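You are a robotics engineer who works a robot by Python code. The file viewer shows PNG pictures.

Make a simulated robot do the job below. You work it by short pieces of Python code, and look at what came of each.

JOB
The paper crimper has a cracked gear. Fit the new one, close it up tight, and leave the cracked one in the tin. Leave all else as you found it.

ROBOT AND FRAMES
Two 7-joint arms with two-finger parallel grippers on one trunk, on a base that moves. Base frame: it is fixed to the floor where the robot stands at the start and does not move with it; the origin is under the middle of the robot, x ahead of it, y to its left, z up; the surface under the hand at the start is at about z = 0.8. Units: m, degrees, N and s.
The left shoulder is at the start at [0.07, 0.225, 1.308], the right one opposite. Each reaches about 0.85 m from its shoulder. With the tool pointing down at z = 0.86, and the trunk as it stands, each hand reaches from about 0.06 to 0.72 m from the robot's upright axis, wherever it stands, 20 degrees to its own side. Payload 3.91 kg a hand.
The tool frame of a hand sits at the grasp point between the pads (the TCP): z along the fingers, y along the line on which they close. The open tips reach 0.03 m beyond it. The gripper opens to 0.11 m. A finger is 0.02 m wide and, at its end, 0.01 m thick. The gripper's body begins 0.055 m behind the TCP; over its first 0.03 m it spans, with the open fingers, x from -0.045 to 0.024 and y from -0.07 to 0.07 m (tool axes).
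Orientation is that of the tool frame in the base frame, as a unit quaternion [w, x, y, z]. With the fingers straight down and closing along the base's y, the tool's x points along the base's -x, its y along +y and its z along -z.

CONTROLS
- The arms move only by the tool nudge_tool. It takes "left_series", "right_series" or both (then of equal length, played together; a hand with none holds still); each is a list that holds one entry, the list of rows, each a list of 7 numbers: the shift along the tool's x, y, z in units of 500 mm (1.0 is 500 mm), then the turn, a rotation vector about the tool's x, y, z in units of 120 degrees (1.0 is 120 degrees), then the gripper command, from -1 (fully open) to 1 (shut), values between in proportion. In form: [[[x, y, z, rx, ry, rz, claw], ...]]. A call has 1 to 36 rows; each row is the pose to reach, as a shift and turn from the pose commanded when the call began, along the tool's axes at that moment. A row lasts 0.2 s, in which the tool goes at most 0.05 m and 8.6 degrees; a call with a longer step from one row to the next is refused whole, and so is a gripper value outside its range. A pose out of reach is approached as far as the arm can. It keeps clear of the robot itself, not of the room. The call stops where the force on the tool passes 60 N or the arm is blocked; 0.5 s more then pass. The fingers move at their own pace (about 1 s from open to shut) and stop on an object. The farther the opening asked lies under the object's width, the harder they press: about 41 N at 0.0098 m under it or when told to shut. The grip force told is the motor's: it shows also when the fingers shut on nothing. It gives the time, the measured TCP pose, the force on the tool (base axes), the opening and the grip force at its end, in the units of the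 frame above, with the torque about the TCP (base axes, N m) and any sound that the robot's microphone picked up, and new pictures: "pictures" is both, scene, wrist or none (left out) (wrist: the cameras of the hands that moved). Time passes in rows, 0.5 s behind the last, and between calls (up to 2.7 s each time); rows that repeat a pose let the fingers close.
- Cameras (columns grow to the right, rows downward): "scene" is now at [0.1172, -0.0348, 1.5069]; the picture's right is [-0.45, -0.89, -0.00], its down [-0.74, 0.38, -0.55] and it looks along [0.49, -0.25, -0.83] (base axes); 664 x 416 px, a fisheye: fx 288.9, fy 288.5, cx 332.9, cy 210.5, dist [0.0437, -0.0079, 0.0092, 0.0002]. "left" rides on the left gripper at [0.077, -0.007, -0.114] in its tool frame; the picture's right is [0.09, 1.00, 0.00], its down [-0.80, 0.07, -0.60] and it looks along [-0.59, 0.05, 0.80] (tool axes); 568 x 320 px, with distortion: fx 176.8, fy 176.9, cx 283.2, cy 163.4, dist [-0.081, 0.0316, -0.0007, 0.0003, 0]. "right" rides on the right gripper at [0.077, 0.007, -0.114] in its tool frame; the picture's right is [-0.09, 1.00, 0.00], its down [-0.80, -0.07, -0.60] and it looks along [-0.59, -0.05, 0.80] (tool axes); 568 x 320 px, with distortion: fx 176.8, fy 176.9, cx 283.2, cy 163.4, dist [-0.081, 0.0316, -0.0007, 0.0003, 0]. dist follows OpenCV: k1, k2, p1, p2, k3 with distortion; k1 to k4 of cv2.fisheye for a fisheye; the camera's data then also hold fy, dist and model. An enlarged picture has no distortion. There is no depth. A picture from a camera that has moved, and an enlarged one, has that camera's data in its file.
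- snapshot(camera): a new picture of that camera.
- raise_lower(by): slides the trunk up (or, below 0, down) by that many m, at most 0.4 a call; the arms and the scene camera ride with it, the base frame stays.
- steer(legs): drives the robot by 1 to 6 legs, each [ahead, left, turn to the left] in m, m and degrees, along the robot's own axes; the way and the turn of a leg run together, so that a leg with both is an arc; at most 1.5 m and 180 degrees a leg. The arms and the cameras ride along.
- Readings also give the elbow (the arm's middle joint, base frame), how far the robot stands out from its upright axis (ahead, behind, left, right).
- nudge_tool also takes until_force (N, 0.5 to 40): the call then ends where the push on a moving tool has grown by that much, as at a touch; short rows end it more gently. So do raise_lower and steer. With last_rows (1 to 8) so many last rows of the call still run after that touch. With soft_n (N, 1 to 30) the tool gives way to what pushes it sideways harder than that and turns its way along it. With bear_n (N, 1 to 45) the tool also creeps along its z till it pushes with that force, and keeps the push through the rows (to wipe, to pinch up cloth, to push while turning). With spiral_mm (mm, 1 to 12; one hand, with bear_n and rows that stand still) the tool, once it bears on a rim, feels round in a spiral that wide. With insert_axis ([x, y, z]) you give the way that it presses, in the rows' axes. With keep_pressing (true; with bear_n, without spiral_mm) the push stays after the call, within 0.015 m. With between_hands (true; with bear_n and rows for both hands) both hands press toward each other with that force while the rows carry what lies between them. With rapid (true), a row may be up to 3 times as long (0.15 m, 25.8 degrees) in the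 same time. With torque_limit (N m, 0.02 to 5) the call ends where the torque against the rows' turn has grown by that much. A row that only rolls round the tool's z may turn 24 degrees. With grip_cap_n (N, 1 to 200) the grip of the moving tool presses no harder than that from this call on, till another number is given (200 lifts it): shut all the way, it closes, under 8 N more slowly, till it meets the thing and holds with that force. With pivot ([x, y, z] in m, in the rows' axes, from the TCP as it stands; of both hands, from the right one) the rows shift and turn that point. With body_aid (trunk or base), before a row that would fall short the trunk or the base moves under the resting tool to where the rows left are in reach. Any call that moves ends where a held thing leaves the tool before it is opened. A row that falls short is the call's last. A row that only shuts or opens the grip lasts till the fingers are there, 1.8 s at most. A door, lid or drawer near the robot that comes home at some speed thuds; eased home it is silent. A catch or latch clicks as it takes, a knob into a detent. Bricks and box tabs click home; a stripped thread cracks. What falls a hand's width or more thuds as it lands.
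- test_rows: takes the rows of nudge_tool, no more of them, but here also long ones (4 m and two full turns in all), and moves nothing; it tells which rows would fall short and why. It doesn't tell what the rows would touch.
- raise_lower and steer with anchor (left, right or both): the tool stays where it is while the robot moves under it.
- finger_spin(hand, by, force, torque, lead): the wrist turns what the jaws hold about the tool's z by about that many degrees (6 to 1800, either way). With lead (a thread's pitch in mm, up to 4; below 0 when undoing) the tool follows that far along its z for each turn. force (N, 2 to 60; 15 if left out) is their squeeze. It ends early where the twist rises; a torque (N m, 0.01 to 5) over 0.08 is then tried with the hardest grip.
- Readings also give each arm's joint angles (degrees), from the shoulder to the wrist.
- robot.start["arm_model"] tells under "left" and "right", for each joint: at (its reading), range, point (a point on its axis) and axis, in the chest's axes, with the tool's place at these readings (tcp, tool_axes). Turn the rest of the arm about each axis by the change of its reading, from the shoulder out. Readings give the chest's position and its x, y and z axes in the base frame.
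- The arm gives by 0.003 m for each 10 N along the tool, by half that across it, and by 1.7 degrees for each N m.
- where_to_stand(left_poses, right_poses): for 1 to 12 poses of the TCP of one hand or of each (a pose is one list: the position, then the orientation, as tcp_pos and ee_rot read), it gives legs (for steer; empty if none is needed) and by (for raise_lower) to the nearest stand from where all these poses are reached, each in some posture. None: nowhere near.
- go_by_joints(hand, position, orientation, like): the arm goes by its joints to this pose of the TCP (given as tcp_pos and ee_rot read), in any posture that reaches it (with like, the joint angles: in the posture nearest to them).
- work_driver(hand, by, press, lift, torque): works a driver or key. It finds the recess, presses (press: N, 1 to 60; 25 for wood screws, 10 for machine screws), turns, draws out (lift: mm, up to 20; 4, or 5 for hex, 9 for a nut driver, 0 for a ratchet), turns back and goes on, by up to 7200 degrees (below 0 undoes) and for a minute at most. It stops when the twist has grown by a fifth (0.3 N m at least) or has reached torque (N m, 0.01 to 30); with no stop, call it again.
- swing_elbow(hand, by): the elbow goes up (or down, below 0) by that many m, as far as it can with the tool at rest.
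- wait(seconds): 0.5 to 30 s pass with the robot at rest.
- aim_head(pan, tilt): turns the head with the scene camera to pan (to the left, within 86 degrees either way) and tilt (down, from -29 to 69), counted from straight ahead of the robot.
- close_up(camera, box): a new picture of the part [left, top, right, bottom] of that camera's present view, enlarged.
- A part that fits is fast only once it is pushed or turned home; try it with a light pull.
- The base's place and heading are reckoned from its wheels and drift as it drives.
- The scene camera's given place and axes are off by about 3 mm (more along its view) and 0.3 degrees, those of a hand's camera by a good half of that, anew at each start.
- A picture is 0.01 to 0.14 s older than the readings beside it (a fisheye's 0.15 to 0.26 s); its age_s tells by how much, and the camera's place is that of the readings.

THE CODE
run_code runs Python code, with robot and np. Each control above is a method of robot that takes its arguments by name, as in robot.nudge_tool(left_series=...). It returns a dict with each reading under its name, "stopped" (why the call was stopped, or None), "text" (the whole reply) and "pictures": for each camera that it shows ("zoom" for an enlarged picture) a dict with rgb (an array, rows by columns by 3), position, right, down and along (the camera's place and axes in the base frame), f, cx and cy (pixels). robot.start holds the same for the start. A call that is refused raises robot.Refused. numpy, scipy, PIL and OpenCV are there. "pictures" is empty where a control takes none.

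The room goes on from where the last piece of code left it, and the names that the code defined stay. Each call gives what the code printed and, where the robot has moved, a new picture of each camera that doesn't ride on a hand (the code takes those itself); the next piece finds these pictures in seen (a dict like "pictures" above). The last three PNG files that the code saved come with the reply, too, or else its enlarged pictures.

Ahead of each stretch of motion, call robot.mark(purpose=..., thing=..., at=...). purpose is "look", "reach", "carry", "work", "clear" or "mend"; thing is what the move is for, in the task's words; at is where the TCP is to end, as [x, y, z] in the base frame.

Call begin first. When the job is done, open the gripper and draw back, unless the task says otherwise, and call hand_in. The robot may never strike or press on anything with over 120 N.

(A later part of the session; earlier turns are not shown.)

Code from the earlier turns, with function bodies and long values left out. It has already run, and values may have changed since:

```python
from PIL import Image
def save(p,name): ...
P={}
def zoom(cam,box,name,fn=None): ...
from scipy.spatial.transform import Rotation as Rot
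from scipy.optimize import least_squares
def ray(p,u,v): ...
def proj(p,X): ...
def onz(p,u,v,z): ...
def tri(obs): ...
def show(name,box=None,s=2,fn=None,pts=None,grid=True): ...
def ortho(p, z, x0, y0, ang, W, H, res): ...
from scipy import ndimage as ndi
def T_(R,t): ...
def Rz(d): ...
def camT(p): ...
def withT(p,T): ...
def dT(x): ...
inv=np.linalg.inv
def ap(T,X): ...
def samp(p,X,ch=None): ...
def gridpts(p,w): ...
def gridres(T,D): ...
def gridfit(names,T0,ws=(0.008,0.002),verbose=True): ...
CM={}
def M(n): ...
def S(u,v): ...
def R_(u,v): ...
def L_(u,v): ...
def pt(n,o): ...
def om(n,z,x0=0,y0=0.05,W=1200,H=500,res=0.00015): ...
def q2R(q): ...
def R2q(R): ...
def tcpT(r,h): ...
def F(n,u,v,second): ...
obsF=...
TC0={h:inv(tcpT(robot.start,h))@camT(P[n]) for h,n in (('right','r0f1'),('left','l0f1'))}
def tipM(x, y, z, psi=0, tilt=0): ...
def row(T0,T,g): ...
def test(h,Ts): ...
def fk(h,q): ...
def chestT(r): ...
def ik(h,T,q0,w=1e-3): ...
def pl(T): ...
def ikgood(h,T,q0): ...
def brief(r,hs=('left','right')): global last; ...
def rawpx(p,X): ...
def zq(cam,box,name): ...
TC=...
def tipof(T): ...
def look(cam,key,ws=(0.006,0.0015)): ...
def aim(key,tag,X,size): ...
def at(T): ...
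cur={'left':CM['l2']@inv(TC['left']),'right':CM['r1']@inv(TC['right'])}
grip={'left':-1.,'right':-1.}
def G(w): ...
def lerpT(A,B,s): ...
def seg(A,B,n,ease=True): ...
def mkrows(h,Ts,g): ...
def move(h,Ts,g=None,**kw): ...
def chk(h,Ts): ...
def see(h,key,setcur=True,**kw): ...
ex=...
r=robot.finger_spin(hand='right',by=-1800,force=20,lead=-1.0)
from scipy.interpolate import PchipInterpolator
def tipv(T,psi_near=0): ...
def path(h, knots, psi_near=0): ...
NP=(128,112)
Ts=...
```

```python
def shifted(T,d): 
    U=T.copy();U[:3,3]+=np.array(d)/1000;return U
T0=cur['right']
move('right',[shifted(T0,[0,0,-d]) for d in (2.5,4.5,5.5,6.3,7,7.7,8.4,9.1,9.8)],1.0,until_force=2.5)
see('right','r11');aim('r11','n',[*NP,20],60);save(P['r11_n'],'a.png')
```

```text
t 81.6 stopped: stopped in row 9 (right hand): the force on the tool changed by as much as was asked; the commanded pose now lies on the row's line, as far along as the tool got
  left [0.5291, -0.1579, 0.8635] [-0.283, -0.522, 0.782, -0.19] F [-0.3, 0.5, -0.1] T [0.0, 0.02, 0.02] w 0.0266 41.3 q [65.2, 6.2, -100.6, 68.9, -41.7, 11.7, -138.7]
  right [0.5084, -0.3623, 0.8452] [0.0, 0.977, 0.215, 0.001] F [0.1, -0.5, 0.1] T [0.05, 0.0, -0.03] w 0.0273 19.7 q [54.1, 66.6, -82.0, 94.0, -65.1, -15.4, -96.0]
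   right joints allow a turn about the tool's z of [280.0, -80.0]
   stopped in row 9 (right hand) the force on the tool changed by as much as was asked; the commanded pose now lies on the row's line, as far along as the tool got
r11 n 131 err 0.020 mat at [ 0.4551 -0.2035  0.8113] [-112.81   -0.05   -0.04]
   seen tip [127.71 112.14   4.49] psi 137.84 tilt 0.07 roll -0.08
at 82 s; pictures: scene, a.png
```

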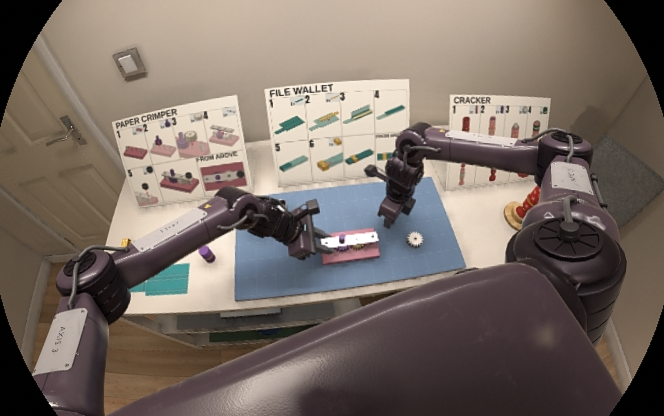

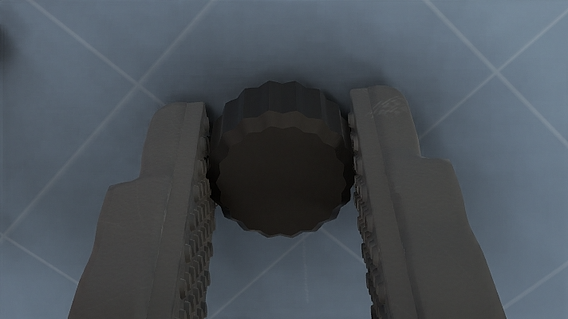

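```python
T0=cur['right'];NUTGRIP=T0.copy()
robot.mark(purpose='clear',thing="paper crimper's thumb nut",at=at(shifted(T0,[0,0,65])))
Ts=[T0]+path('right',[(1,127.7,112.1,12,137.8,0),(2,127.7,112.1,28,134,0),(4,127.7,112.1,65,119,0),(5,127,111,72,113,0)],138)
move('right',Ts,[G(44)]*3+[G(58)]*3)
see('right','r12');aim('r12','n',[*NP,20],60);save(P['r12_n'],'a.png')
L0=cur['left']=CM['l7']@inv(TC['left'])
PARK=tipM(-265,-45,85,0,40)
robot.mark(purpose='carry',thing="paper crimper's top bar",at=at(PARK))
move('left',[tipM(-49.55,50.65,28.05+d,0.2,39.9) for d in (1.5,4,7,10,13,16)],1.0,until_force=8)
see('left','l8');aim('l8','w',[0,50,55],150);save(P['l8_w'],'b.png')
look('scene','s3');save(P[aim('s3','c',[0,50,45],150)],'c.png')
```

```text
t 83.6 stopped: None
  left [0.5292, -0.1577, 0.8634] [-0.283, -0.522, 0.782, -0.19] F [-0.1, -0.8, -0.1] T [0.01, 0.0, -0.05] w 0.0266 41.1 q [65.2, 6.2, -100.6, 68.9, -41.7, 11.8, -138.7]
  right [0.5098, -0.3616, 0.914] [0.002, 1.0, 0.0, 0.0] F [0.2, 0.6, -0.3] T [0.02, 0.0, 0.01] w 0.0579 0.0 q [57.7, 71.0, -75.5, 101.9, -75.9, -13.5, -66.1]
   right joints allow a turn about the tool's z of [240.0, -100.0]
r12 n 212 err 0.025 mat at [ 0.4527 -0.2034  0.8124] [-112.83    0.01    0.04]
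   seen tip [127.52 111.78  72.73] psi 112.97 tilt 0.06 roll 0.04
t 85.2 stopped: None
  left [0.5273, -0.1566, 0.8803] [-0.282, -0.522, 0.782, -0.189] F [0.3, -0.1, 0.2] T [0.05, -0.01, -0.03] w 0.0266 40.6 q [66.6, 7.5, -99.6, 72.1, -42.9, 10.8, -137.0]
  right [0.5097, -0.362, 0.9136] [0.001, 1.0, 0.002, 0.001] F [0.3, 0.7, 0.0] T [0.01, 0.02, 0.02] w 0.0579 0.1 q [57.7, 71.0, -75.5, 101.8, -75.9, -13.5, -66.4]
   left joints allow a turn about the tool's z of [70.0, -320.0]
l8 n 183 err 0.018 mat at [ 0.4557 -0.2026  0.8111] [-113.06   -0.11   -0.09]
   seen tip [-49.69  49.38  44.3 ] psi 0.32 tilt 39.77 roll -0.02
s3 n 324 err 0.034 mat at [ 0.4613 -0.2052  0.8128] [-112.9    -0.26   -0.35]
at 85 s; pictures: scene, a.png, b.png, c.png
```

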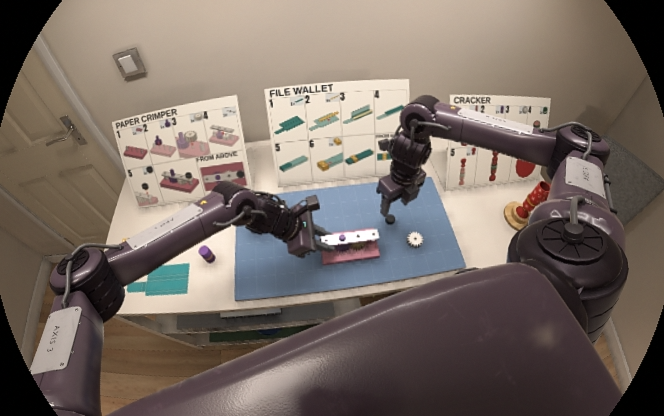

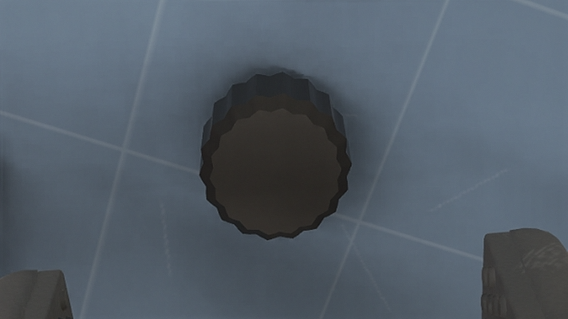

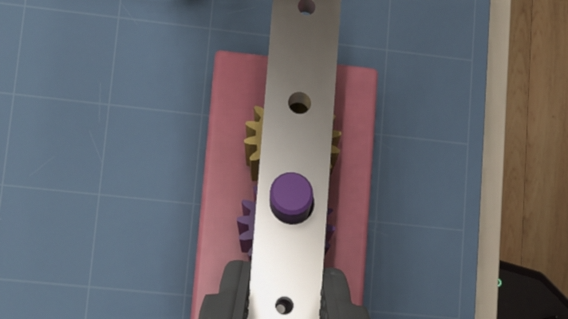

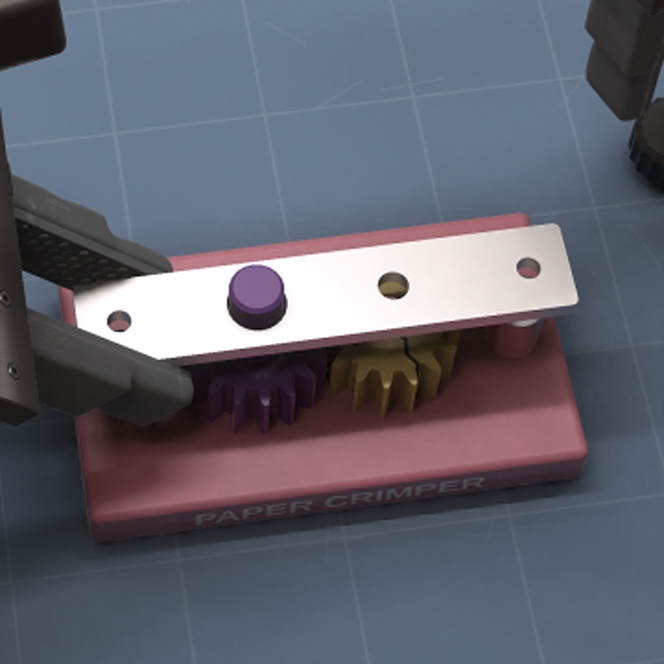

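```python
def move2(TL,TR,gl=None,gr=None,**kw):
    rl=mkrows('left',TL,gl);rr=mkrows('right',TR,gr)
    t=robot.test_rows(left_series=[rl],right_series=[rr])['text'];print(t)
    assert 'short' not in t
    r=robot.nudge_tool(left_series=[rl],right_series=[rr],**kw)
    cur['left']=TL[-1];cur['right']=TR[-1];grip['left']=rl[-1][6];grip['right']=rr[-1][6];brief(r);return r
PARK=tipM(-220,-40,80,0,40)
TL=path('left',[(1,-49.6,49.7,49,.3,39.8),(2,-49.6,49.8,56,.3,39.8),(4,-49.6,49.8,73,.3,39.8),(5,-57,46,79,.3,39.8),(13,-212,-36,80,0,40),(14,-218,-39,80,0,40),(15,-220,-40,80,0,40)])
TR=path('right',[(5,124,109,80,74,0),(9,85,88,84,42,0),(13,28,56,79,10,0),(15,20,50.6,76,0,0)],113)
robot.mark(purpose='carry',thing="paper crimper's top bar",at=at(PARK))
move2(TL,TR,1.0,G(58))
see('right','r13');aim('r13','g',[10,50,38],90);aim('r13','w',[0,50,38],150)
see('left','l9');save(P['l9_raw'],'a.png')
look('scene','s4');aim('s4','c',[0,50,45],150)
Image.fromarray(np.vstack([om(n,0.038,H=500) for n in ('r13_g','s4_c')])).save('c.png')
```

```text
every row is in reach
t 88.7 stopped: None
  left [0.5116, 0.0353, 0.9144] [-0.286, -0.518, 0.783, -0.191] F [-0.6, 0.4, -0.4] T [0.02, -0.05, -0.02] w 0.0266 41.2 q [70.2, 43.1, -100.0, 101.5, -45.4, 13.9, -143.9]
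  right [0.4932, -0.2361, 0.9175] [-0.001, -0.555, 0.832, -0.001] F [0.1, 0.5, 0.0] T [-0.01, 0.01, 0.02] w 0.0579 0.1 q [72.4, 58.8, -94.7, 113.0, -75.0, -16.4, 71.0]
   left joints allow a turn about the tool's z of [30.0, -330.0]
   right joints allow a turn about the tool's z of [100.0, -250.0]
r13 n 174 err 0.024 mat at [ 0.4551 -0.1996  0.8115] [-112.87    0.16   -0.08]
   seen tip [18.9  47.89 74.55] psi 0.46 tilt 0.15 roll -0.27
l9 n 171 err 0.013 mat at [ 0.4551 -0.2019  0.8122] [-113.05   -0.13   -0.24]
   seen tip [-220.35  -40.82   79.99] psi -0.11 tilt 40.18 roll 0.03
s4 n 335 err 0.034 mat at [ 0.4613 -0.2053  0.8126] [-112.9    -0.26   -0.34]
at 89 s; pictures: scene, a.png, c.png
```

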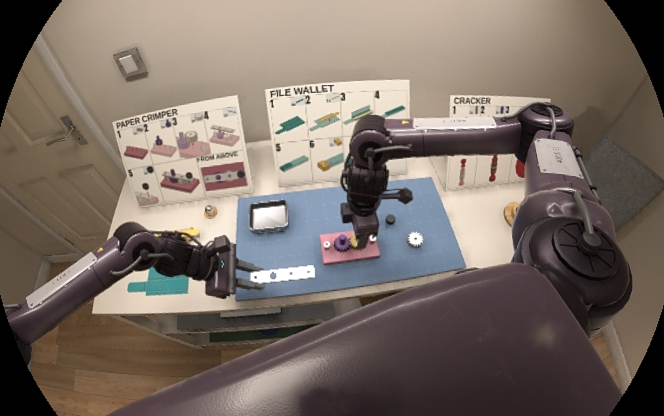

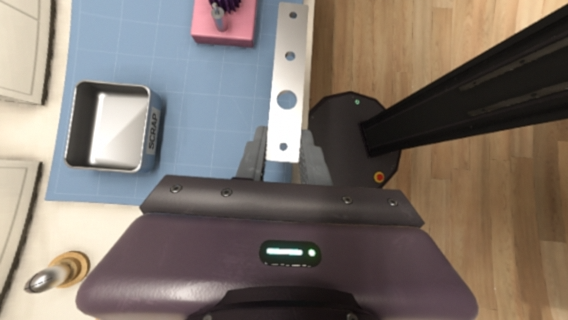

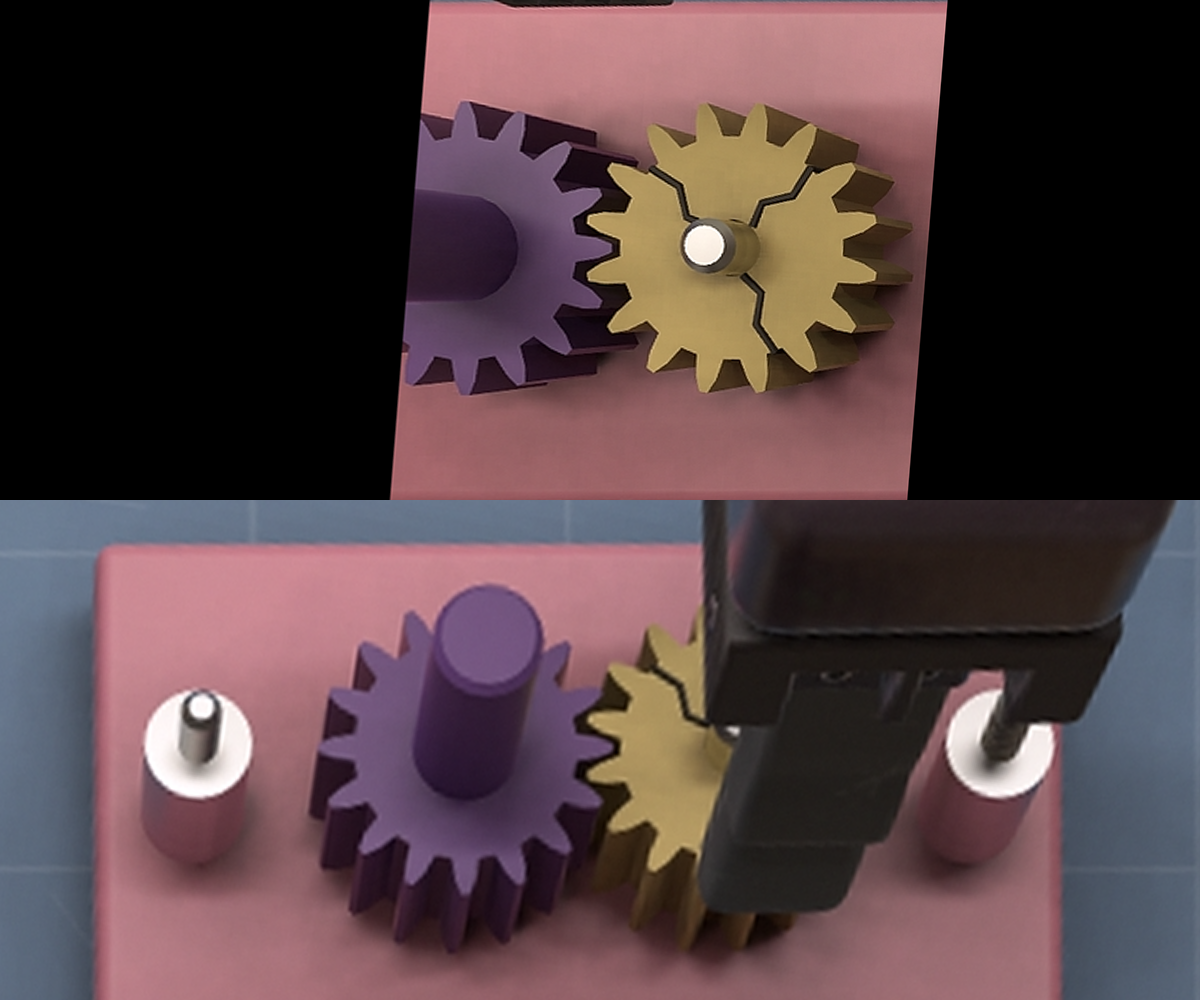

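```python
GG=tipM(19.8,50.3,22,0,0)
robot.mark(purpose='reach',thing="cracked gear",at=at(GG))
Ts=path('right',[(1,19.3,49.2,68,0.2,0),(2,19.8,50.3,54,0,0),(4,19.8,50.3,27,0,0),(5,19.8,50.3,22,0,0)])
move('right',Ts,G(54))
see('right','r14');aim('r14','g',[10,50,38],90);save(P['r14_g'],'a.png')
aim('l9','t',[-210,170,20],150);aim('s4','t',[-210,170,20],150)
Image.fromarray(np.hstack([om(n,0.03,-0.21,0.17,600,600,0.00025) for n in ('l9_t','s4_t')])).save('b.png')
```

```text
t 90.7 stopped: None
  left [0.5118, 0.0352, 0.9147] [-0.286, -0.518, 0.783, -0.191] F [-1.3, -0.1, -0.1] T [0.03, 0.0, 0.04] w 0.0266 40.6 q [70.2, 43.1, -99.9, 101.5, -45.4, 13.9, -143.8]
  right [0.495, -0.2404, 0.8645] [-0.001, -0.551, 0.835, -0.001] F [-0.6, 0.4, 0.6] T [-0.01, 0.0, 0.01] w 0.0537 0.0 q [66.6, 56.4, -96.9, 106.0, -67.4, -19.7, 65.6]
   right joints allow a turn about the tool's z of [110.0, -250.0]
r14 n 135 err 0.024 mat at [ 0.4553 -0.1983  0.812 ] [-112.91   -0.03    0.03]
   seen tip [21.69 51.5  21.68] psi -0.15 tilt 0.12 roll -0.16
at 91 s; pictures: scene, a.png, b.png
```

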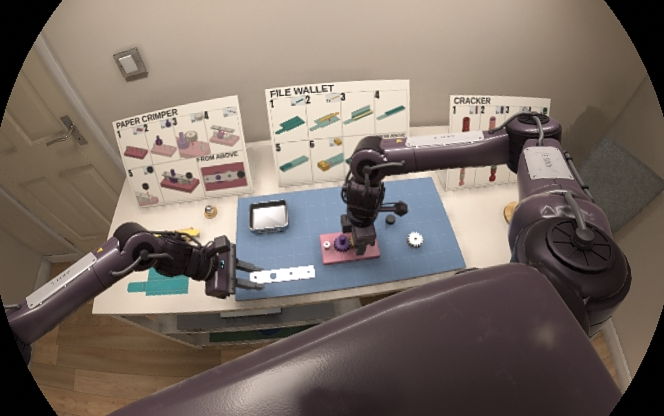

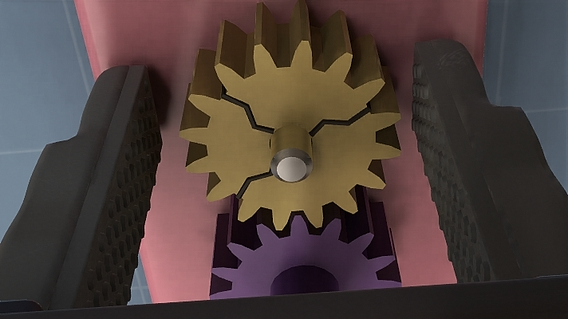

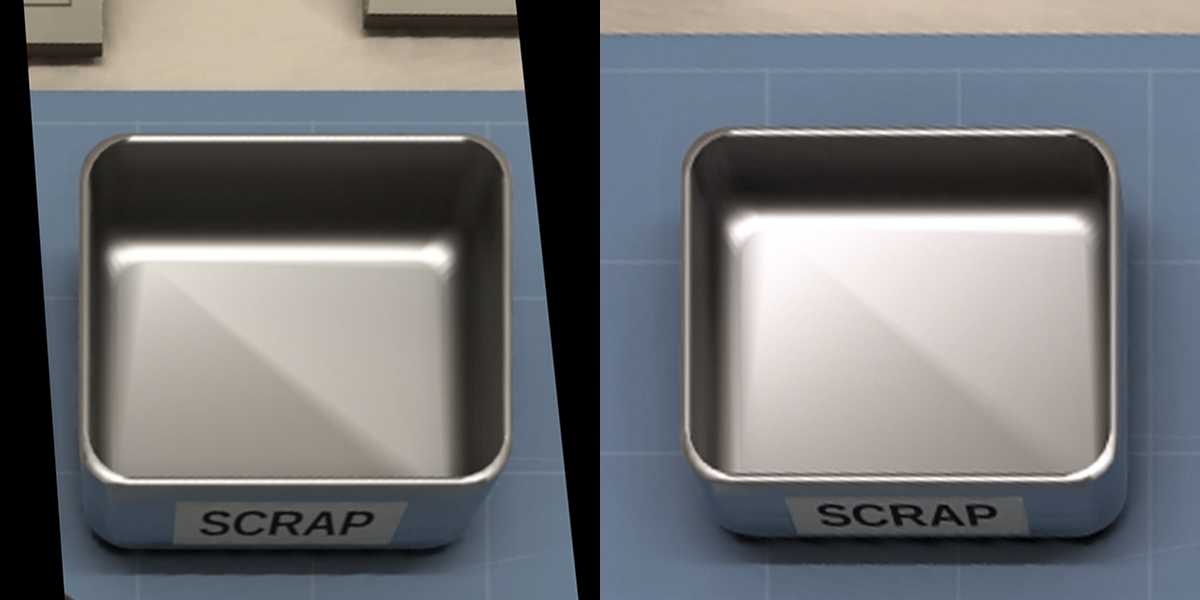

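```python
T=tipM(20.2,50.45,21.9,0,0.05)
move('right',[T,T],[G(50),1.0],grip_cap_n=18)
see('right','r15');aim('r15','g',[10,50,38],90);save(P['r15_g'],'a.png')
TIN=tipM(-207,168,6,-60,0)
robot.mark(purpose='carry',thing="cracked gear",at=at(TIN))
T0=cur['right']
move('right',[shifted(T0,[0,0,d]) for d in (2,6,11,16,21,26,31,36)],1.0,until_force=6)
see('right','r16');aim('r16','g',[10,50,58],110);save(P['r16_g'],'b.png')
look('scene','s5');save(P[aim('s5','c',[0,50,45],150)],'c.png')
```

```text
t 91.8 stopped: None
  left [0.5117, 0.0352, 0.9146] [-0.286, -0.518, 0.783, -0.191] F [0.0, 0.5, -0.5] T [0.01, -0.03, -0.02] w 0.0266 41.1 q [70.2, 43.1, -99.9, 101.4, -45.4, 13.9, -143.8]
  right [0.495, -0.239, 0.8636] [0.001, -0.551, 0.834, 0.003] F [-0.3, -0.4, -0.2] T [-0.01, -0.01, -0.02] w 0.0427 15.1 q [66.6, 56.4, -96.7, 106.1, -67.4, -19.3, 65.6]
   right joints allow a turn about the tool's z of [110.0, -250.0]
r15 n 145 err 0.027 mat at [ 0.4542 -0.1997  0.8123] [-112.84    0.03   -0.05]
   seen tip [19.47 50.42 22.62] psi -0.11 tilt -0.26 roll 0.10
t 93.8 stopped: None
  left [0.5117, 0.0353, 0.9147] [-0.286, -0.518, 0.783, -0.191] F [-0.4, -0.1, 0.0] T [0.03, -0.01, -0.02] w 0.0266 40.4 q [70.2, 43.1, -99.9, 101.5, -45.4, 13.9, -143.8]
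  right [0.4939, -0.238, 0.9015] [0.002, -0.552, 0.834, 0.002] F [-0.5, -0.5, 0.6] T [0.0, -0.02, -0.01] w 0.0427 14.1 q [69.7, 58.3, -94.0, 110.8, -73.2, -17.2, 69.2]
   right joints allow a turn about the tool's z of [100.0, -250.0]
r16 n 161 err 0.021 mat at [ 0.4536 -0.1978  0.8121] [-112.82    0.05    0.03]
   seen tip [18.5  49.78 60.16] psi -0.09 tilt -0.26 roll 0.09
s5 n 339 err 0.035 mat at [ 0.4614 -0.2051  0.8128] [-112.9    -0.26   -0.36]
at 94 s; pictures: scene, a.png, b.png, c.png
```

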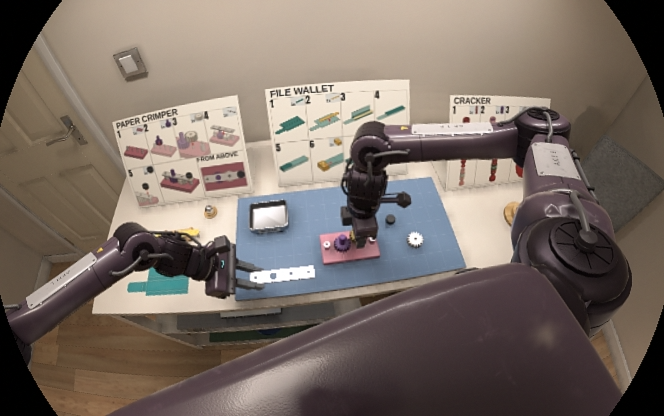

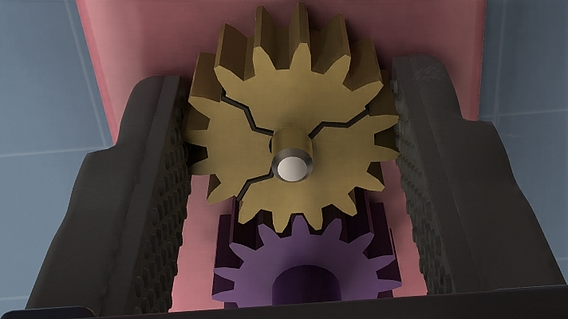

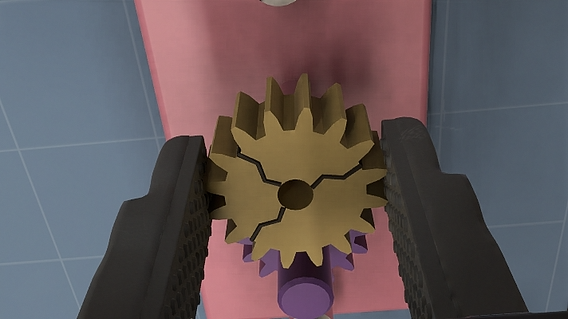

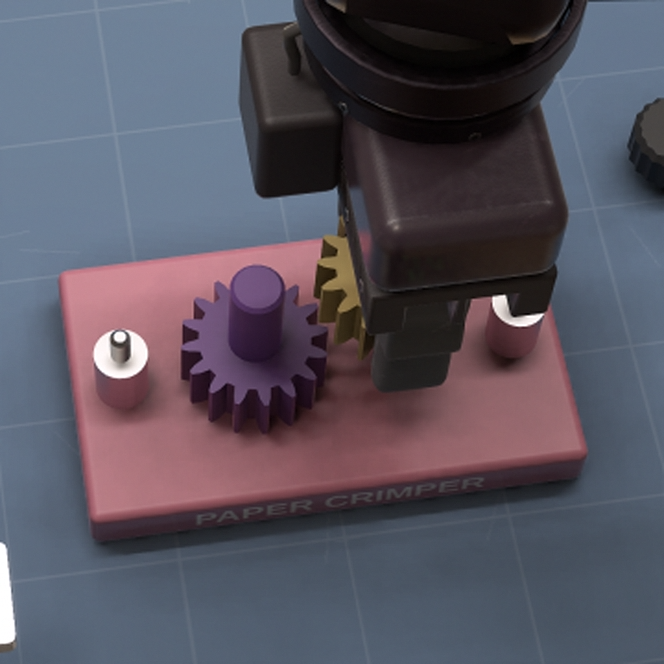

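```python
Ts=path('right',[(1,19,52,71,-1,0),(2,14,62,84,-5,0),(3,-6,79,90,-11,0),(9,-188,159,72,-50,0),(10,-203,166,62,-54,0),(11,-207,168,48,-55,0),(12,-207,168,40,-55,0)])
chk('right',Ts+[tipM(-207,168,5,-55,0)])
```

```text
right every row is in reach
at 94 s; pictures: scene
```

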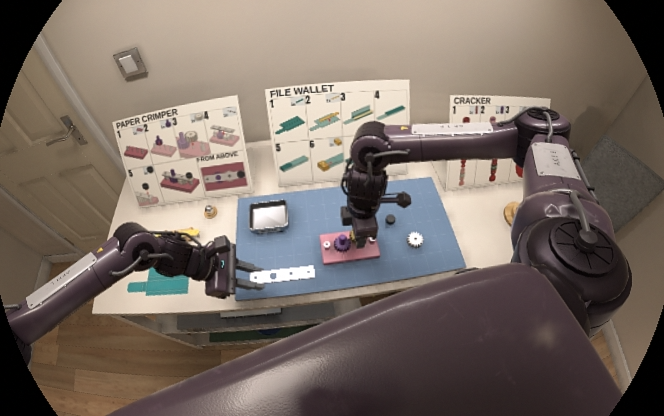

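```python
Ts=path('right',[(1,19,52,71,-1,0),(2,14,62,84,-5,0),(3,-6,79,90,-11,0),(9,-188,159,72,-50,0),(10,-203,166,62,-54,0),(11,-207,168,48,-55,0),(13,-207,168,22,-55,0),(14,-207,168,16,-55,0)])
print(max(np.linalg.norm(a[:3,3]-b[:3,3]) for a,b in zip(Ts,Ts[1:])))
move('right',Ts,1.0)
see('right','r17');save(P['r17_raw'],'a.png')
look('scene','s6');aim('s6','c',[0,50,45],150);aim('s6','g',[180,40,20],80);aim('s6','n',[*NP,20],80);aim('s6','p',[0,50,45],80)
Image.fromarray(om('s6_c',0.038)).save('b.png')
```

```text
0.03793652898469141
t 97.7 stopped: None
  left [0.5125, 0.0373, 0.9149] [-0.287, -0.518, 0.783, -0.192] F [-0.8, 0.0, -0.8] T [0.04, -0.02, 0.0] w 0.0266 41.0 q [70.3, 43.3, -99.9, 101.8, -45.5, 13.7, -143.7]
  right [0.6899, -0.0751, 0.8592] [-0.002, -0.107, 0.994, -0.001] F [0.0, -0.1, 0.5] T [0.0, 0.0, 0.03] w 0.0427 15.4 q [74.0, 4.7, -100.9, 44.0, -70.1, -2.7, 114.1]
   right joints allow a turn about the tool's z of [190.0, -320.0]
r17 n 102 err 0.011 mat at [ 0.4576 -0.2004  0.8112] [-112.83   -0.01    0.01]
   seen tip [-207.58  166.98   15.91] psi -54.80 tilt 0.14 roll -0.26
s6 n 346 err 0.034 mat at [ 0.4614 -0.2054  0.8126] [-112.91   -0.27   -0.35]
at 98 s; pictures: scene, a.png, b.png
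```

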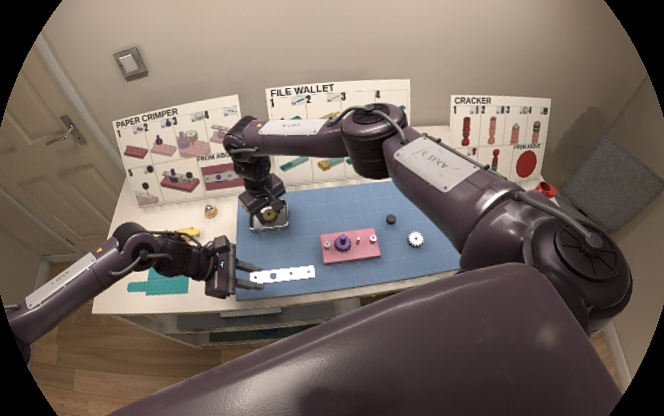

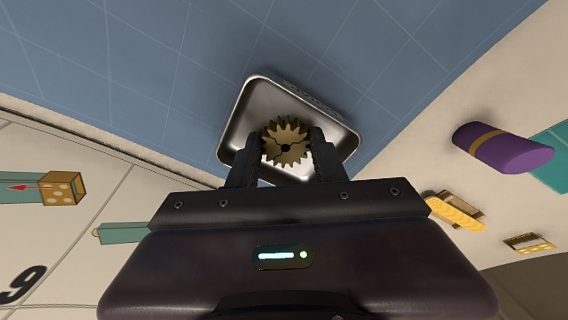

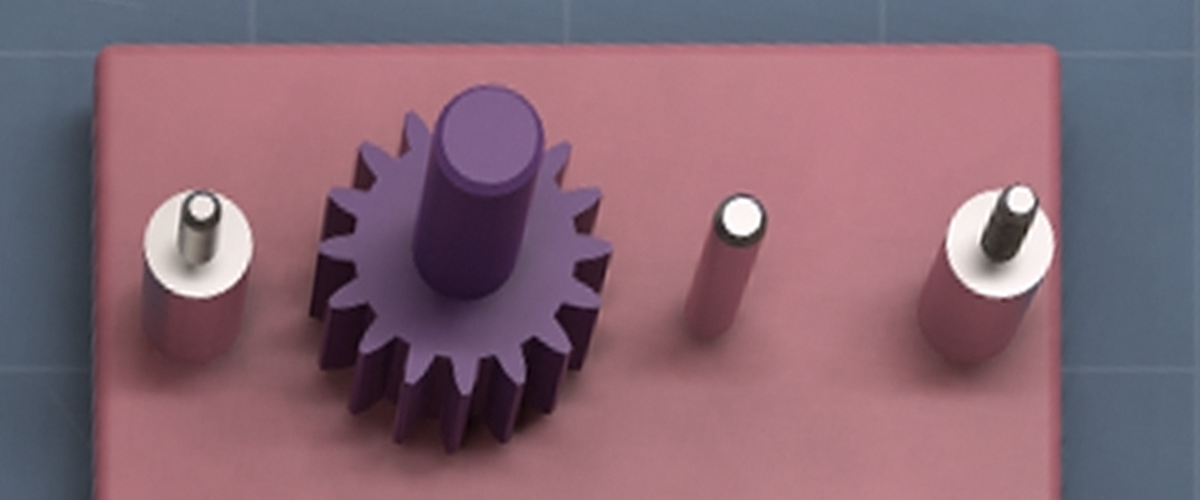

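```python
T0=cur['right']
r=move('right',[shifted(T0,[0,0,-d]) for d in (4,7,8.8,10,11,12,13)],1.0,until_force=2.5)
see('right','r18');save(P[aim('r18','t',[-207,168,15],130)],'a.png')
```

```text
t 99.0 stopped: stopped in row 4 (right hand): the force on the tool changed by as much as was asked; the commanded pose now lies on the row's line, as far along as the tool got
  left [0.5125, 0.0373, 0.9148] [-0.287, -0.518, 0.783, -0.192] F [0.1, 0.7, -0.3] T [0.04, 0.02, -0.01] w 0.0266 41.2 q [70.3, 43.3, -99.9, 101.8, -45.5, 13.8, -143.7]
  right [0.6925, -0.0748, 0.8506] [-0.002, -0.107, 0.994, -0.001] F [0.3, 1.2, 0.4] T [0.01, 0.0, 0.03] w 0.0427 14.7 q [73.2, 4.0, -101.2, 42.3, -69.4, -2.5, 113.1]
   right joints allow a turn about the tool's z of [190.0, -320.0]
   stopped in row 4 (right hand) the force on the tool changed by as much as was asked; the commanded pose now lies on the row's line, as far along as the tool got
r18 n 92 err 0.013 mat at [ 0.457  -0.1989  0.8124] [-112.93   -0.01    0.07]
   seen tip [-206.83  167.93    8.09] psi -54.79 tilt 0.15 roll -0.24
at 99 s; pictures: scene, a.png
```

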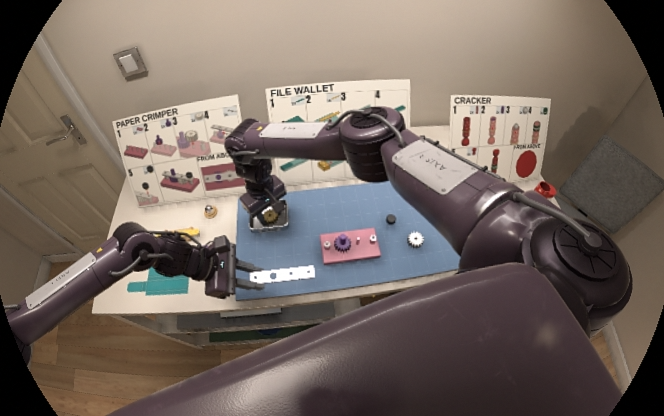

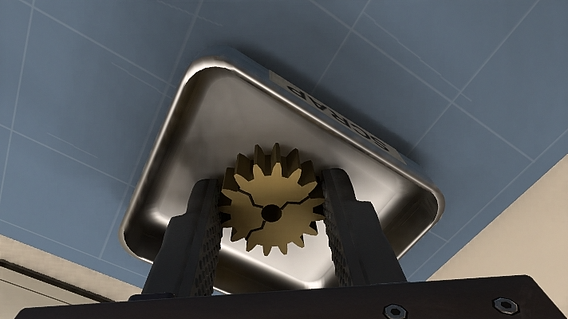

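```python
T0=cur['right']
robot.mark(purpose='clear',thing="cracked gear",at=at(shifted(T0,[0,0,42])))
move('right',[T0]+[shifted(T0,[0,0,d]) for d in (7,22,42)],G(53))
NG=tipM(179.5,40.4,4.5,-11.25,0)
robot.mark(purpose='reach',thing="new gear",at=at(NG))
Ts=path('right',[(1,-198,166,66,-53,0),(2,-173,159,82,-49,0),(7,20,98,98,-30,0),(11,160,47,72,-14,0),(12,175,42,58,-12,0),(13,179,40.6,45,-11.3,0),(14,179.5,40.4,36,-11.25,0),(15,179.5,40.4,31,-11.25,0)],-55)
print(max(np.linalg.norm(a[:3,3]-b[:3,3]) for a,b in zip(Ts,Ts[1:])))
t=robot.test_rows(right_series=[mkrows('right',Ts+[NG],None)])['text'];print(t);assert 'short' not in t
move('right',Ts,G(56))
see('right','r19');aim('r19','g',[180,40,20],80)
Image.fromarray(np.hstack([om(n,0.0201,0.1795,0.0404,600,600,0.0001) for n in ('s6_g','r19_g')])).save('a.png')
```

```text
t 101.2 stopped: None
  left [0.5126, 0.0374, 0.9148] [-0.287, -0.518, 0.783, -0.192] F [-0.4, 0.6, 0.8] T [0.0, 0.02, -0.01] w 0.0266 40.9 q [70.3, 43.3, -99.9, 101.8, -45.5, 13.8, -143.7]
  right [0.6908, -0.0756, 0.8923] [-0.002, -0.107, 0.994, -0.001] F [0.1, -0.3, -0.3] T [-0.05, 0.04, -0.02] w 0.0526 0.0 q [77.0, 7.6, -98.0, 49.7, -74.2, -3.8, 116.2]
   right joints allow a turn about the tool's z of [70.0, -320.0]
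0.0436908596944486
every row is in reach
t 105.3 stopped: None
  left [0.5124, 0.0359, 0.9162] [-0.286, -0.518, 0.783, -0.191] F [-0.8, -0.2, -0.2] T [0.01, -0.01, 0.02] w 0.0266 40.8 q [70.3, 43.1, -99.9, 101.5, -45.5, 14.0, -143.8]
  right [0.4237, -0.3827, 0.8727] [-0.001, -0.468, 0.884, 0.003] F [0.5, -0.1, -0.4] T [-0.01, -0.01, -0.01] w 0.0555 0.0 q [79.2, 83.0, -114.2, 111.4, -57.4, -13.2, 55.1]
   right joints allow a turn about the tool's z of [110.0, -230.0]
r19 n 150 err 0.015 mat at [ 0.4549 -0.1991  0.8115] [-112.84    0.06   -0.07]
   seen tip [179.48  40.    30.34] psi -11.39 tilt 0.01 roll 0.14
at 105 s; pictures: scene, a.png
```

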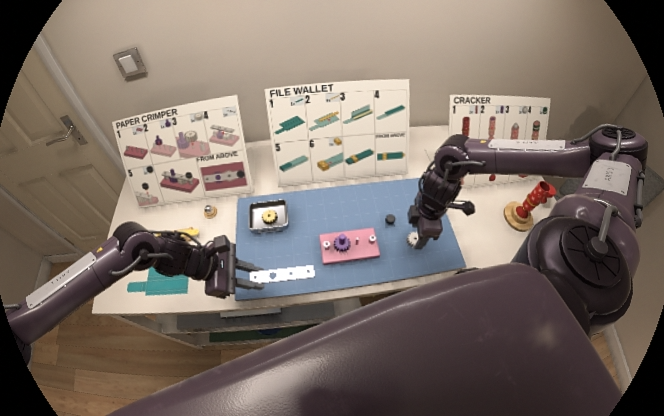

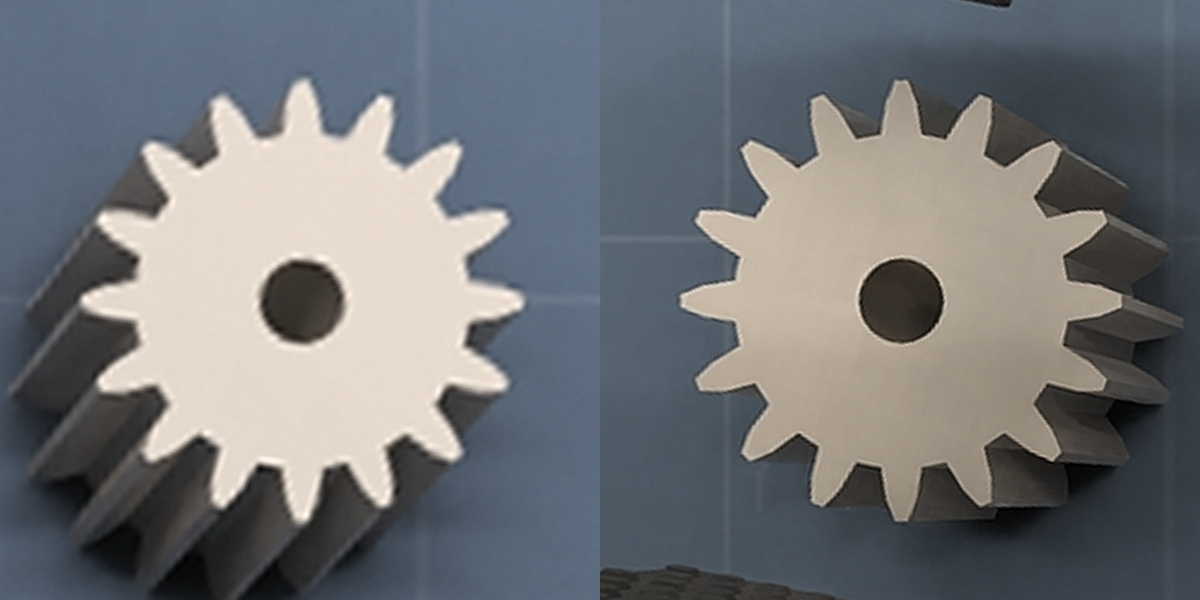

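```python
Ts=[tipM(179.6,40.25,z,-11.3,0) for z in (25,16,9,5.5,4.6,4.6)]
move('right',Ts,[G(54)]*5+[1.0],grip_cap_n=30)
see('right','r20');aim('r20','g',[180,40,20],80)
def gearfit(p,z,c0,dark=None):
    # centre of the bore and phase of the teeth on the plane z
    im=ortho(p,z,c0[0],c0[1],0,600,600,0.0001);g=im.astype(float).mean(2)
    yy,xx=np.mgrid[:600,:600];rr=np.hypot(xx-300,yy-300)
    face=np.median(g[(rr>80)&(rr<140)]);hole=np.median(g[rr<20])
    m=(g<(face+hole)/2)&(rr<75);m=ndi.binary_fill_holes(m)
    cy,cx=ndi.center_of_mass(m)
    th=np.radians(np.arange(0,360,0.25));ph=0
    for r_ in (185,195,205): ph=ph+(ndi.map_coordinates(g,[cy-r_*np.sin(th),cx+r_*np.cos(th)],order=1)*np.exp(16j*th)).sum()
    return np.array([c0[0]+(cx-300)*1e-4,c0[1]-(cy-300)*1e-4,z]),np.degrees(np.angle(ph))/16,2*np.sqrt(m.sum()/np.pi)/10,im
gc,gph,gd,im=gearfit(M('r20_g'),0.0201,[0.1796,0.0403]);print(gc*1000,gph,gd)
HG=inv(cur['right'])@T_(Rz(gph),gc-[0,0,0.0201]);print(HG)
Image.fromarray(im).save('a.png')
Image.fromarray(np.hstack([om('s6_p',0.038,-0.02,0.0505,600,600,0.0001),om('s6_p',0.0468,0.02,0.0505,600,600,0.0001)])).save('b.png')
```

```text
t 107.8 stopped: None
  left [0.5124, 0.0358, 0.9163] [-0.286, -0.518, 0.783, -0.191] F [0.3, 0.1, -0.4] T [0.01, -0.01, 0.04] w 0.0266 40.1 q [70.3, 43.1, -99.9, 101.5, -45.5, 14.0, -143.8]
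  right [0.4232, -0.3828, 0.8461] [0.0, -0.468, 0.884, 0.003] F [0.2, 0.3, 0.5] T [-0.03, -0.01, 0.01] w 0.0422 24.8 q [75.8, 80.1, -115.5, 108.0, -52.5, -13.5, 54.0]
   right joints allow a turn about the tool's z of [120.0, -230.0]
r20 n 129 err 0.019 mat at [ 0.4543 -0.2001  0.8115] [-112.83    0.03   -0.06]
   seen tip [179.97  40.37   4.34] psi -11.38 tilt -0.11 roll 0.15
[180.3272  40.5651  20.1   ] 0.07140294890764298 8.461339113902609
[[ 0.9801 -0.1985 -0.0019  0.0003]
 [-0.1985 -0.9801  0.0027 -0.0003]
 [-0.0024 -0.0022 -1.      0.0343]
 [ 0.      0.      0.      1.    ]]
at 108 s; pictures: scene, a.png, b.png
```

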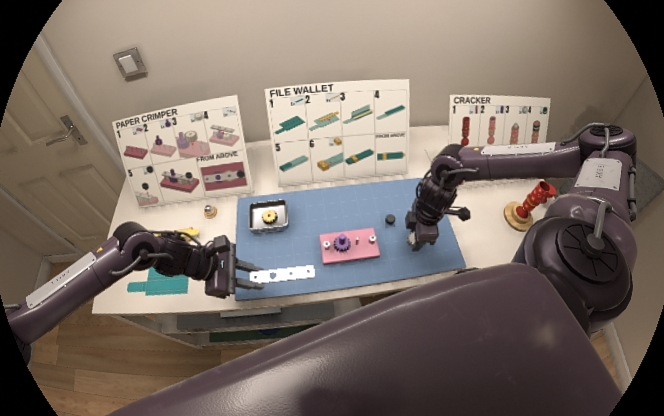

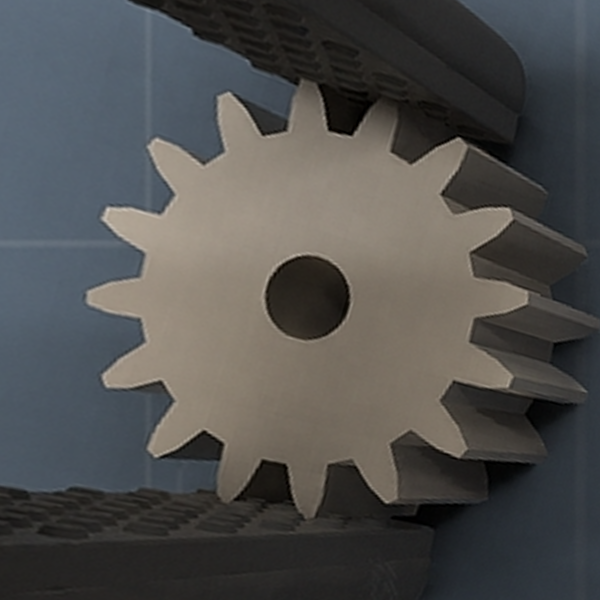

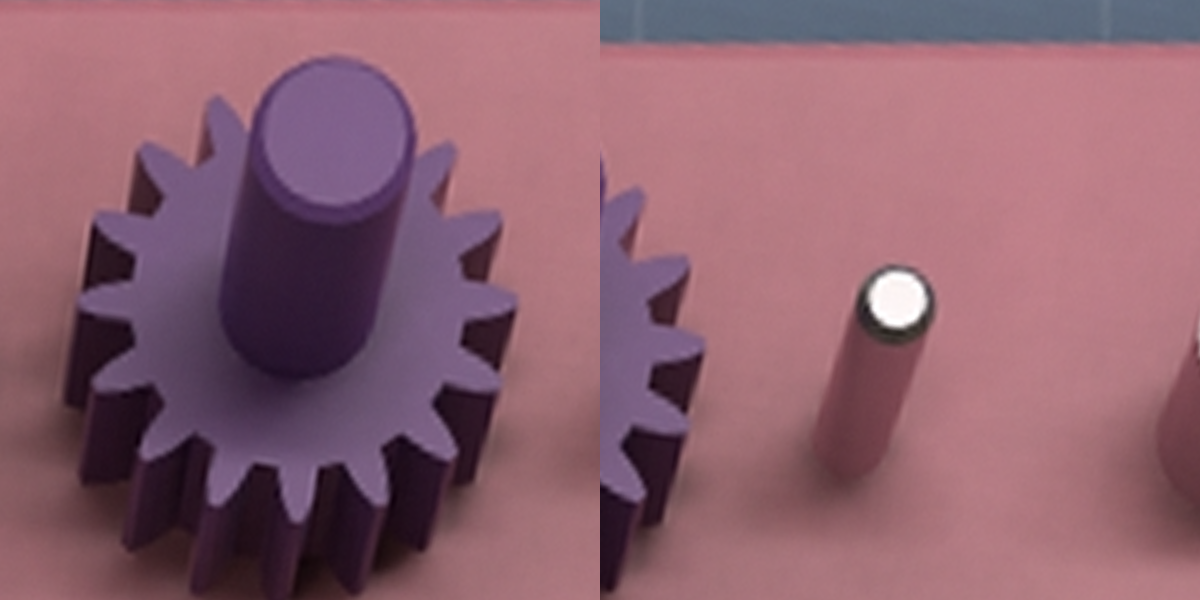

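```python
def handForGear(x,y,z,ph=11.25): return T_(Rz(ph),np.array([x,y,z])/1000)@inv(HG)
PIN=(19.8,50.5)
Tt=handForGear(*PIN,49.5);v=tipv(Tt);print(v)
robot.mark(purpose='carry',thing="new gear",at=at(handForGear(*PIN,18)))
Ts=path('right',[(1,179.5,40.4,14,-11.3,0),(2,172,41,36,-10.5,0),(3,152,42.5,58,-9,0),(4,120,44.5,70,-7,0),(6,52,48.5,71,-2,0),(7,29,50,68,-.6,0),(8,v[0]+2,v[1],63,v[3],v[4]),(9,v[0]+.3,v[1],58,v[3],v[4])])+[handForGear(*PIN,51),Tt]
t=robot.test_rows(right_series=[mkrows('right',Ts+[handForGear(*PIN,17)],None)])['text'];print(t);assert 'short' not in t
move('right',Ts,1.0)
def gearsee(k):
    T=see('right',k);Gp=T@HG;top=ap(Gp,[0,0,0.0201]);aim(k,'g',top*1000,80)
    gc,ph,gd,im=gearfit(M(k+'_g'),top[2],top[:2])
    print('   gear bottom',(Gp[:3,3]*1000).round(2),'top',(top*1000).round(2),'seen top',(gc*1000).round(2),'phase',round(ph%22.5,2),'bore',round(gd,2));save(P[k+'_g'],'a.png')
gearsee('r21')
look('scene','s7');save(P[aim('s7','p',[5,50,45],90)],'b.png')
```

```text
[19.4855 50.2404 53.8417 -0.2014 -0.1098]
every row is in reach
t 110.3 stopped: None
  left [0.5124, 0.0363, 0.9162] [-0.286, -0.518, 0.783, -0.191] F [-0.3, -0.5, -0.4] T [0.0, -0.02, 0.05] w 0.0266 41.0 q [70.3, 43.2, -99.9, 101.6, -45.5, 13.9, -143.7]
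  right [0.4935, -0.2366, 0.8968] [0.002, -0.552, 0.834, 0.002] F [-0.2, -0.2, -1.6] T [0.0, 0.0, -0.01] w 0.0422 24.4 q [83.4, 56.1, -111.8, 111.7, -65.4, -13.2, 72.3]
   right joints allow a turn about the tool's z of [100.0, -250.0]
r21 n 161 err 0.024 mat at [ 0.4546 -0.2001  0.812 ] [-112.86    0.04   -0.1 ]
   seen tip [17.36 49.08 55.57] psi -0.01 tilt -0.26 roll -0.02
   gear bottom [17.67 49.36 51.23] top [17.72 49.3  71.33] seen top [17.67 49.3  71.33] phase 11.65 bore 8.48
s7 n 350 err 0.034 mat at [ 0.4614 -0.2052  0.8126] [-112.9    -0.26   -0.35]
at 110 s; pictures: scene, a.png, b.png
```

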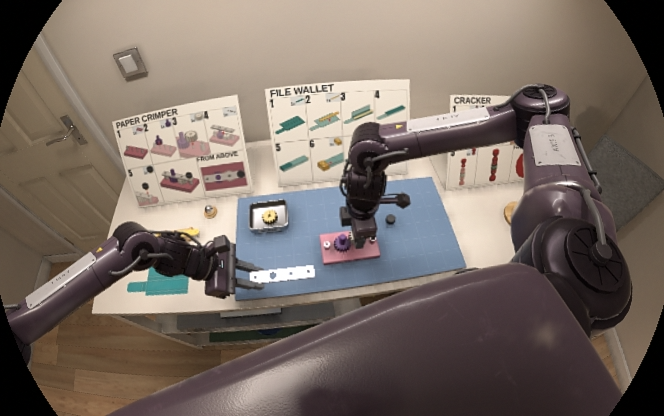

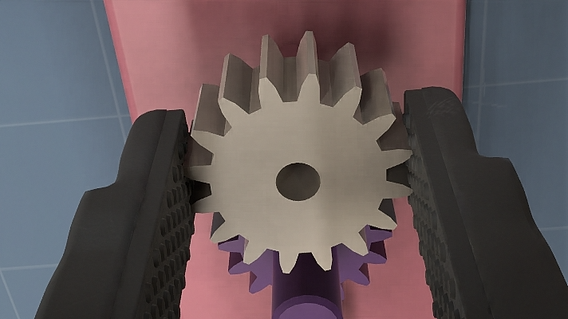

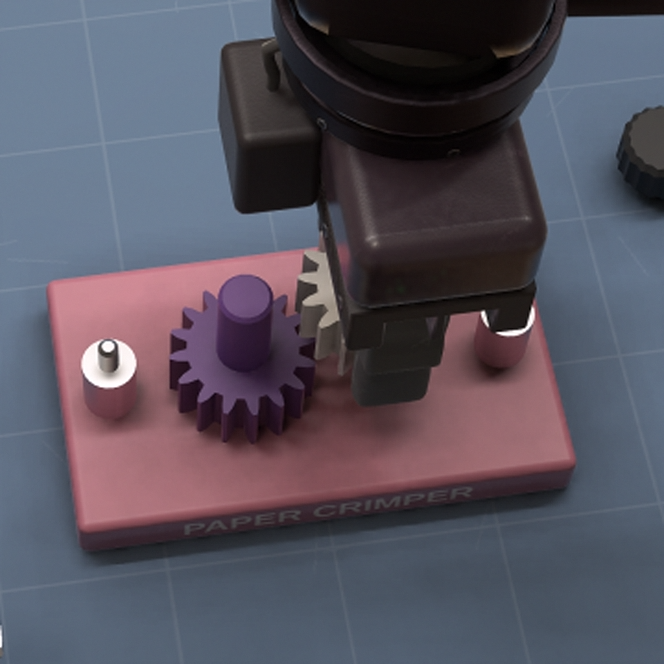

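```python
move('right',[handForGear(19.0,50.1,50.0,11.35),handForGear(19.4,50.35,48.8,11.3)],1.0)
gearsee('r22')
```

```text
t 111.1 stopped: None
  left [0.5125, 0.0364, 0.9162] [-0.286, -0.518, 0.783, -0.191] F [-0.3, -0.2, -0.8] T [0.0, -0.02, 0.03] w 0.0266 41.1 q [70.3, 43.2, -99.9, 101.6, -45.5, 13.9, -143.7]
  right [0.4937, -0.2377, 0.8943] [-0.002, -0.549, 0.836, 0.002] F [-0.3, -0.5, 0.1] T [-0.01, 0.02, 0.02] w 0.0422 24.4 q [83.0, 56.0, -111.9, 111.2, -65.2, -13.3, 72.2]
   right joints allow a turn about the tool's z of [100.0, -250.0]
r22 n 160 err 0.023 mat at [ 0.4546 -0.199   0.812 ] [-112.79    0.02   -0.02]
   seen tip [19.44 49.18 52.08] psi -0.36 tilt 0.06 roll 0.12
   gear bottom [19.76 49.44 47.74] top [19.71 49.43 67.84] seen top [19.67 49.42 67.84] phase 11.28 bore 8.46
at 111 s; pictures: scene, a.png
```

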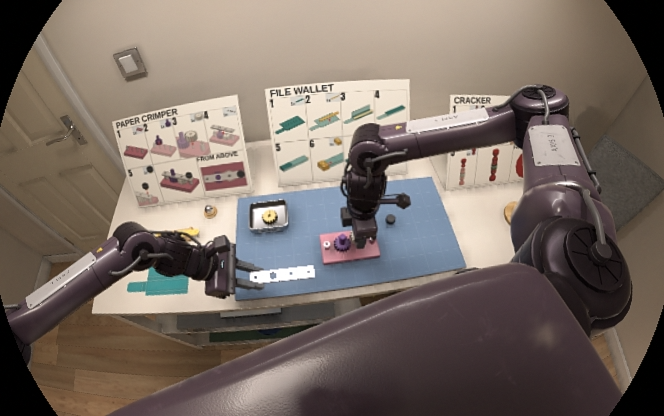

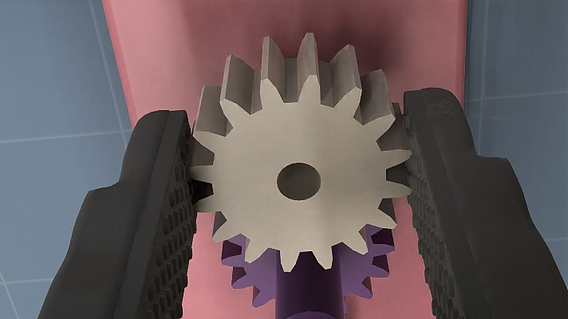

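```python
move('right',[handForGear(19.75,50.25,z) for z in (47.4,46.4,45.2,43.8,42,40.5)],1.0,until_force=6)
gearsee('r23')
Image.fromarray(om('r23_g',0.038)).save('b.png')
```

```text
t 112.6 stopped: None
  left [0.512, 0.0364, 0.9158] [-0.286, -0.518, 0.783, -0.191] F [0.1, 0.5, -0.4] T [0.03, -0.05, 0.02] w 0.0266 41.1 q [70.3, 43.2, -99.9, 101.6, -45.5, 13.9, -143.7]
  right [0.4952, -0.2399, 0.8878] [0.0, -0.551, 0.835, 0.003] F [-0.4, 2.5, -1.3] T [0.08, 0.04, 0.0] w 0.0422 24.5 q [82.2, 55.7, -112.1, 110.0, -64.1, -13.4, 71.2]
   right joints allow a turn about the tool's z of [100.0, -250.0]
r23 n 158 err 0.023 mat at [ 0.4549 -0.1989  0.8127] [-112.86    0.12   -0.07]
   seen tip [19.67 50.44 45.22] psi -0.27 tilt -0.09 roll 0.22
   gear bottom [19.99 50.69 40.88] top [19.98 50.72 60.98] seen top [19.95 50.7  60.98] phase 11.27 bore 8.47
at 113 s; pictures: scene, a.png, b.png
```

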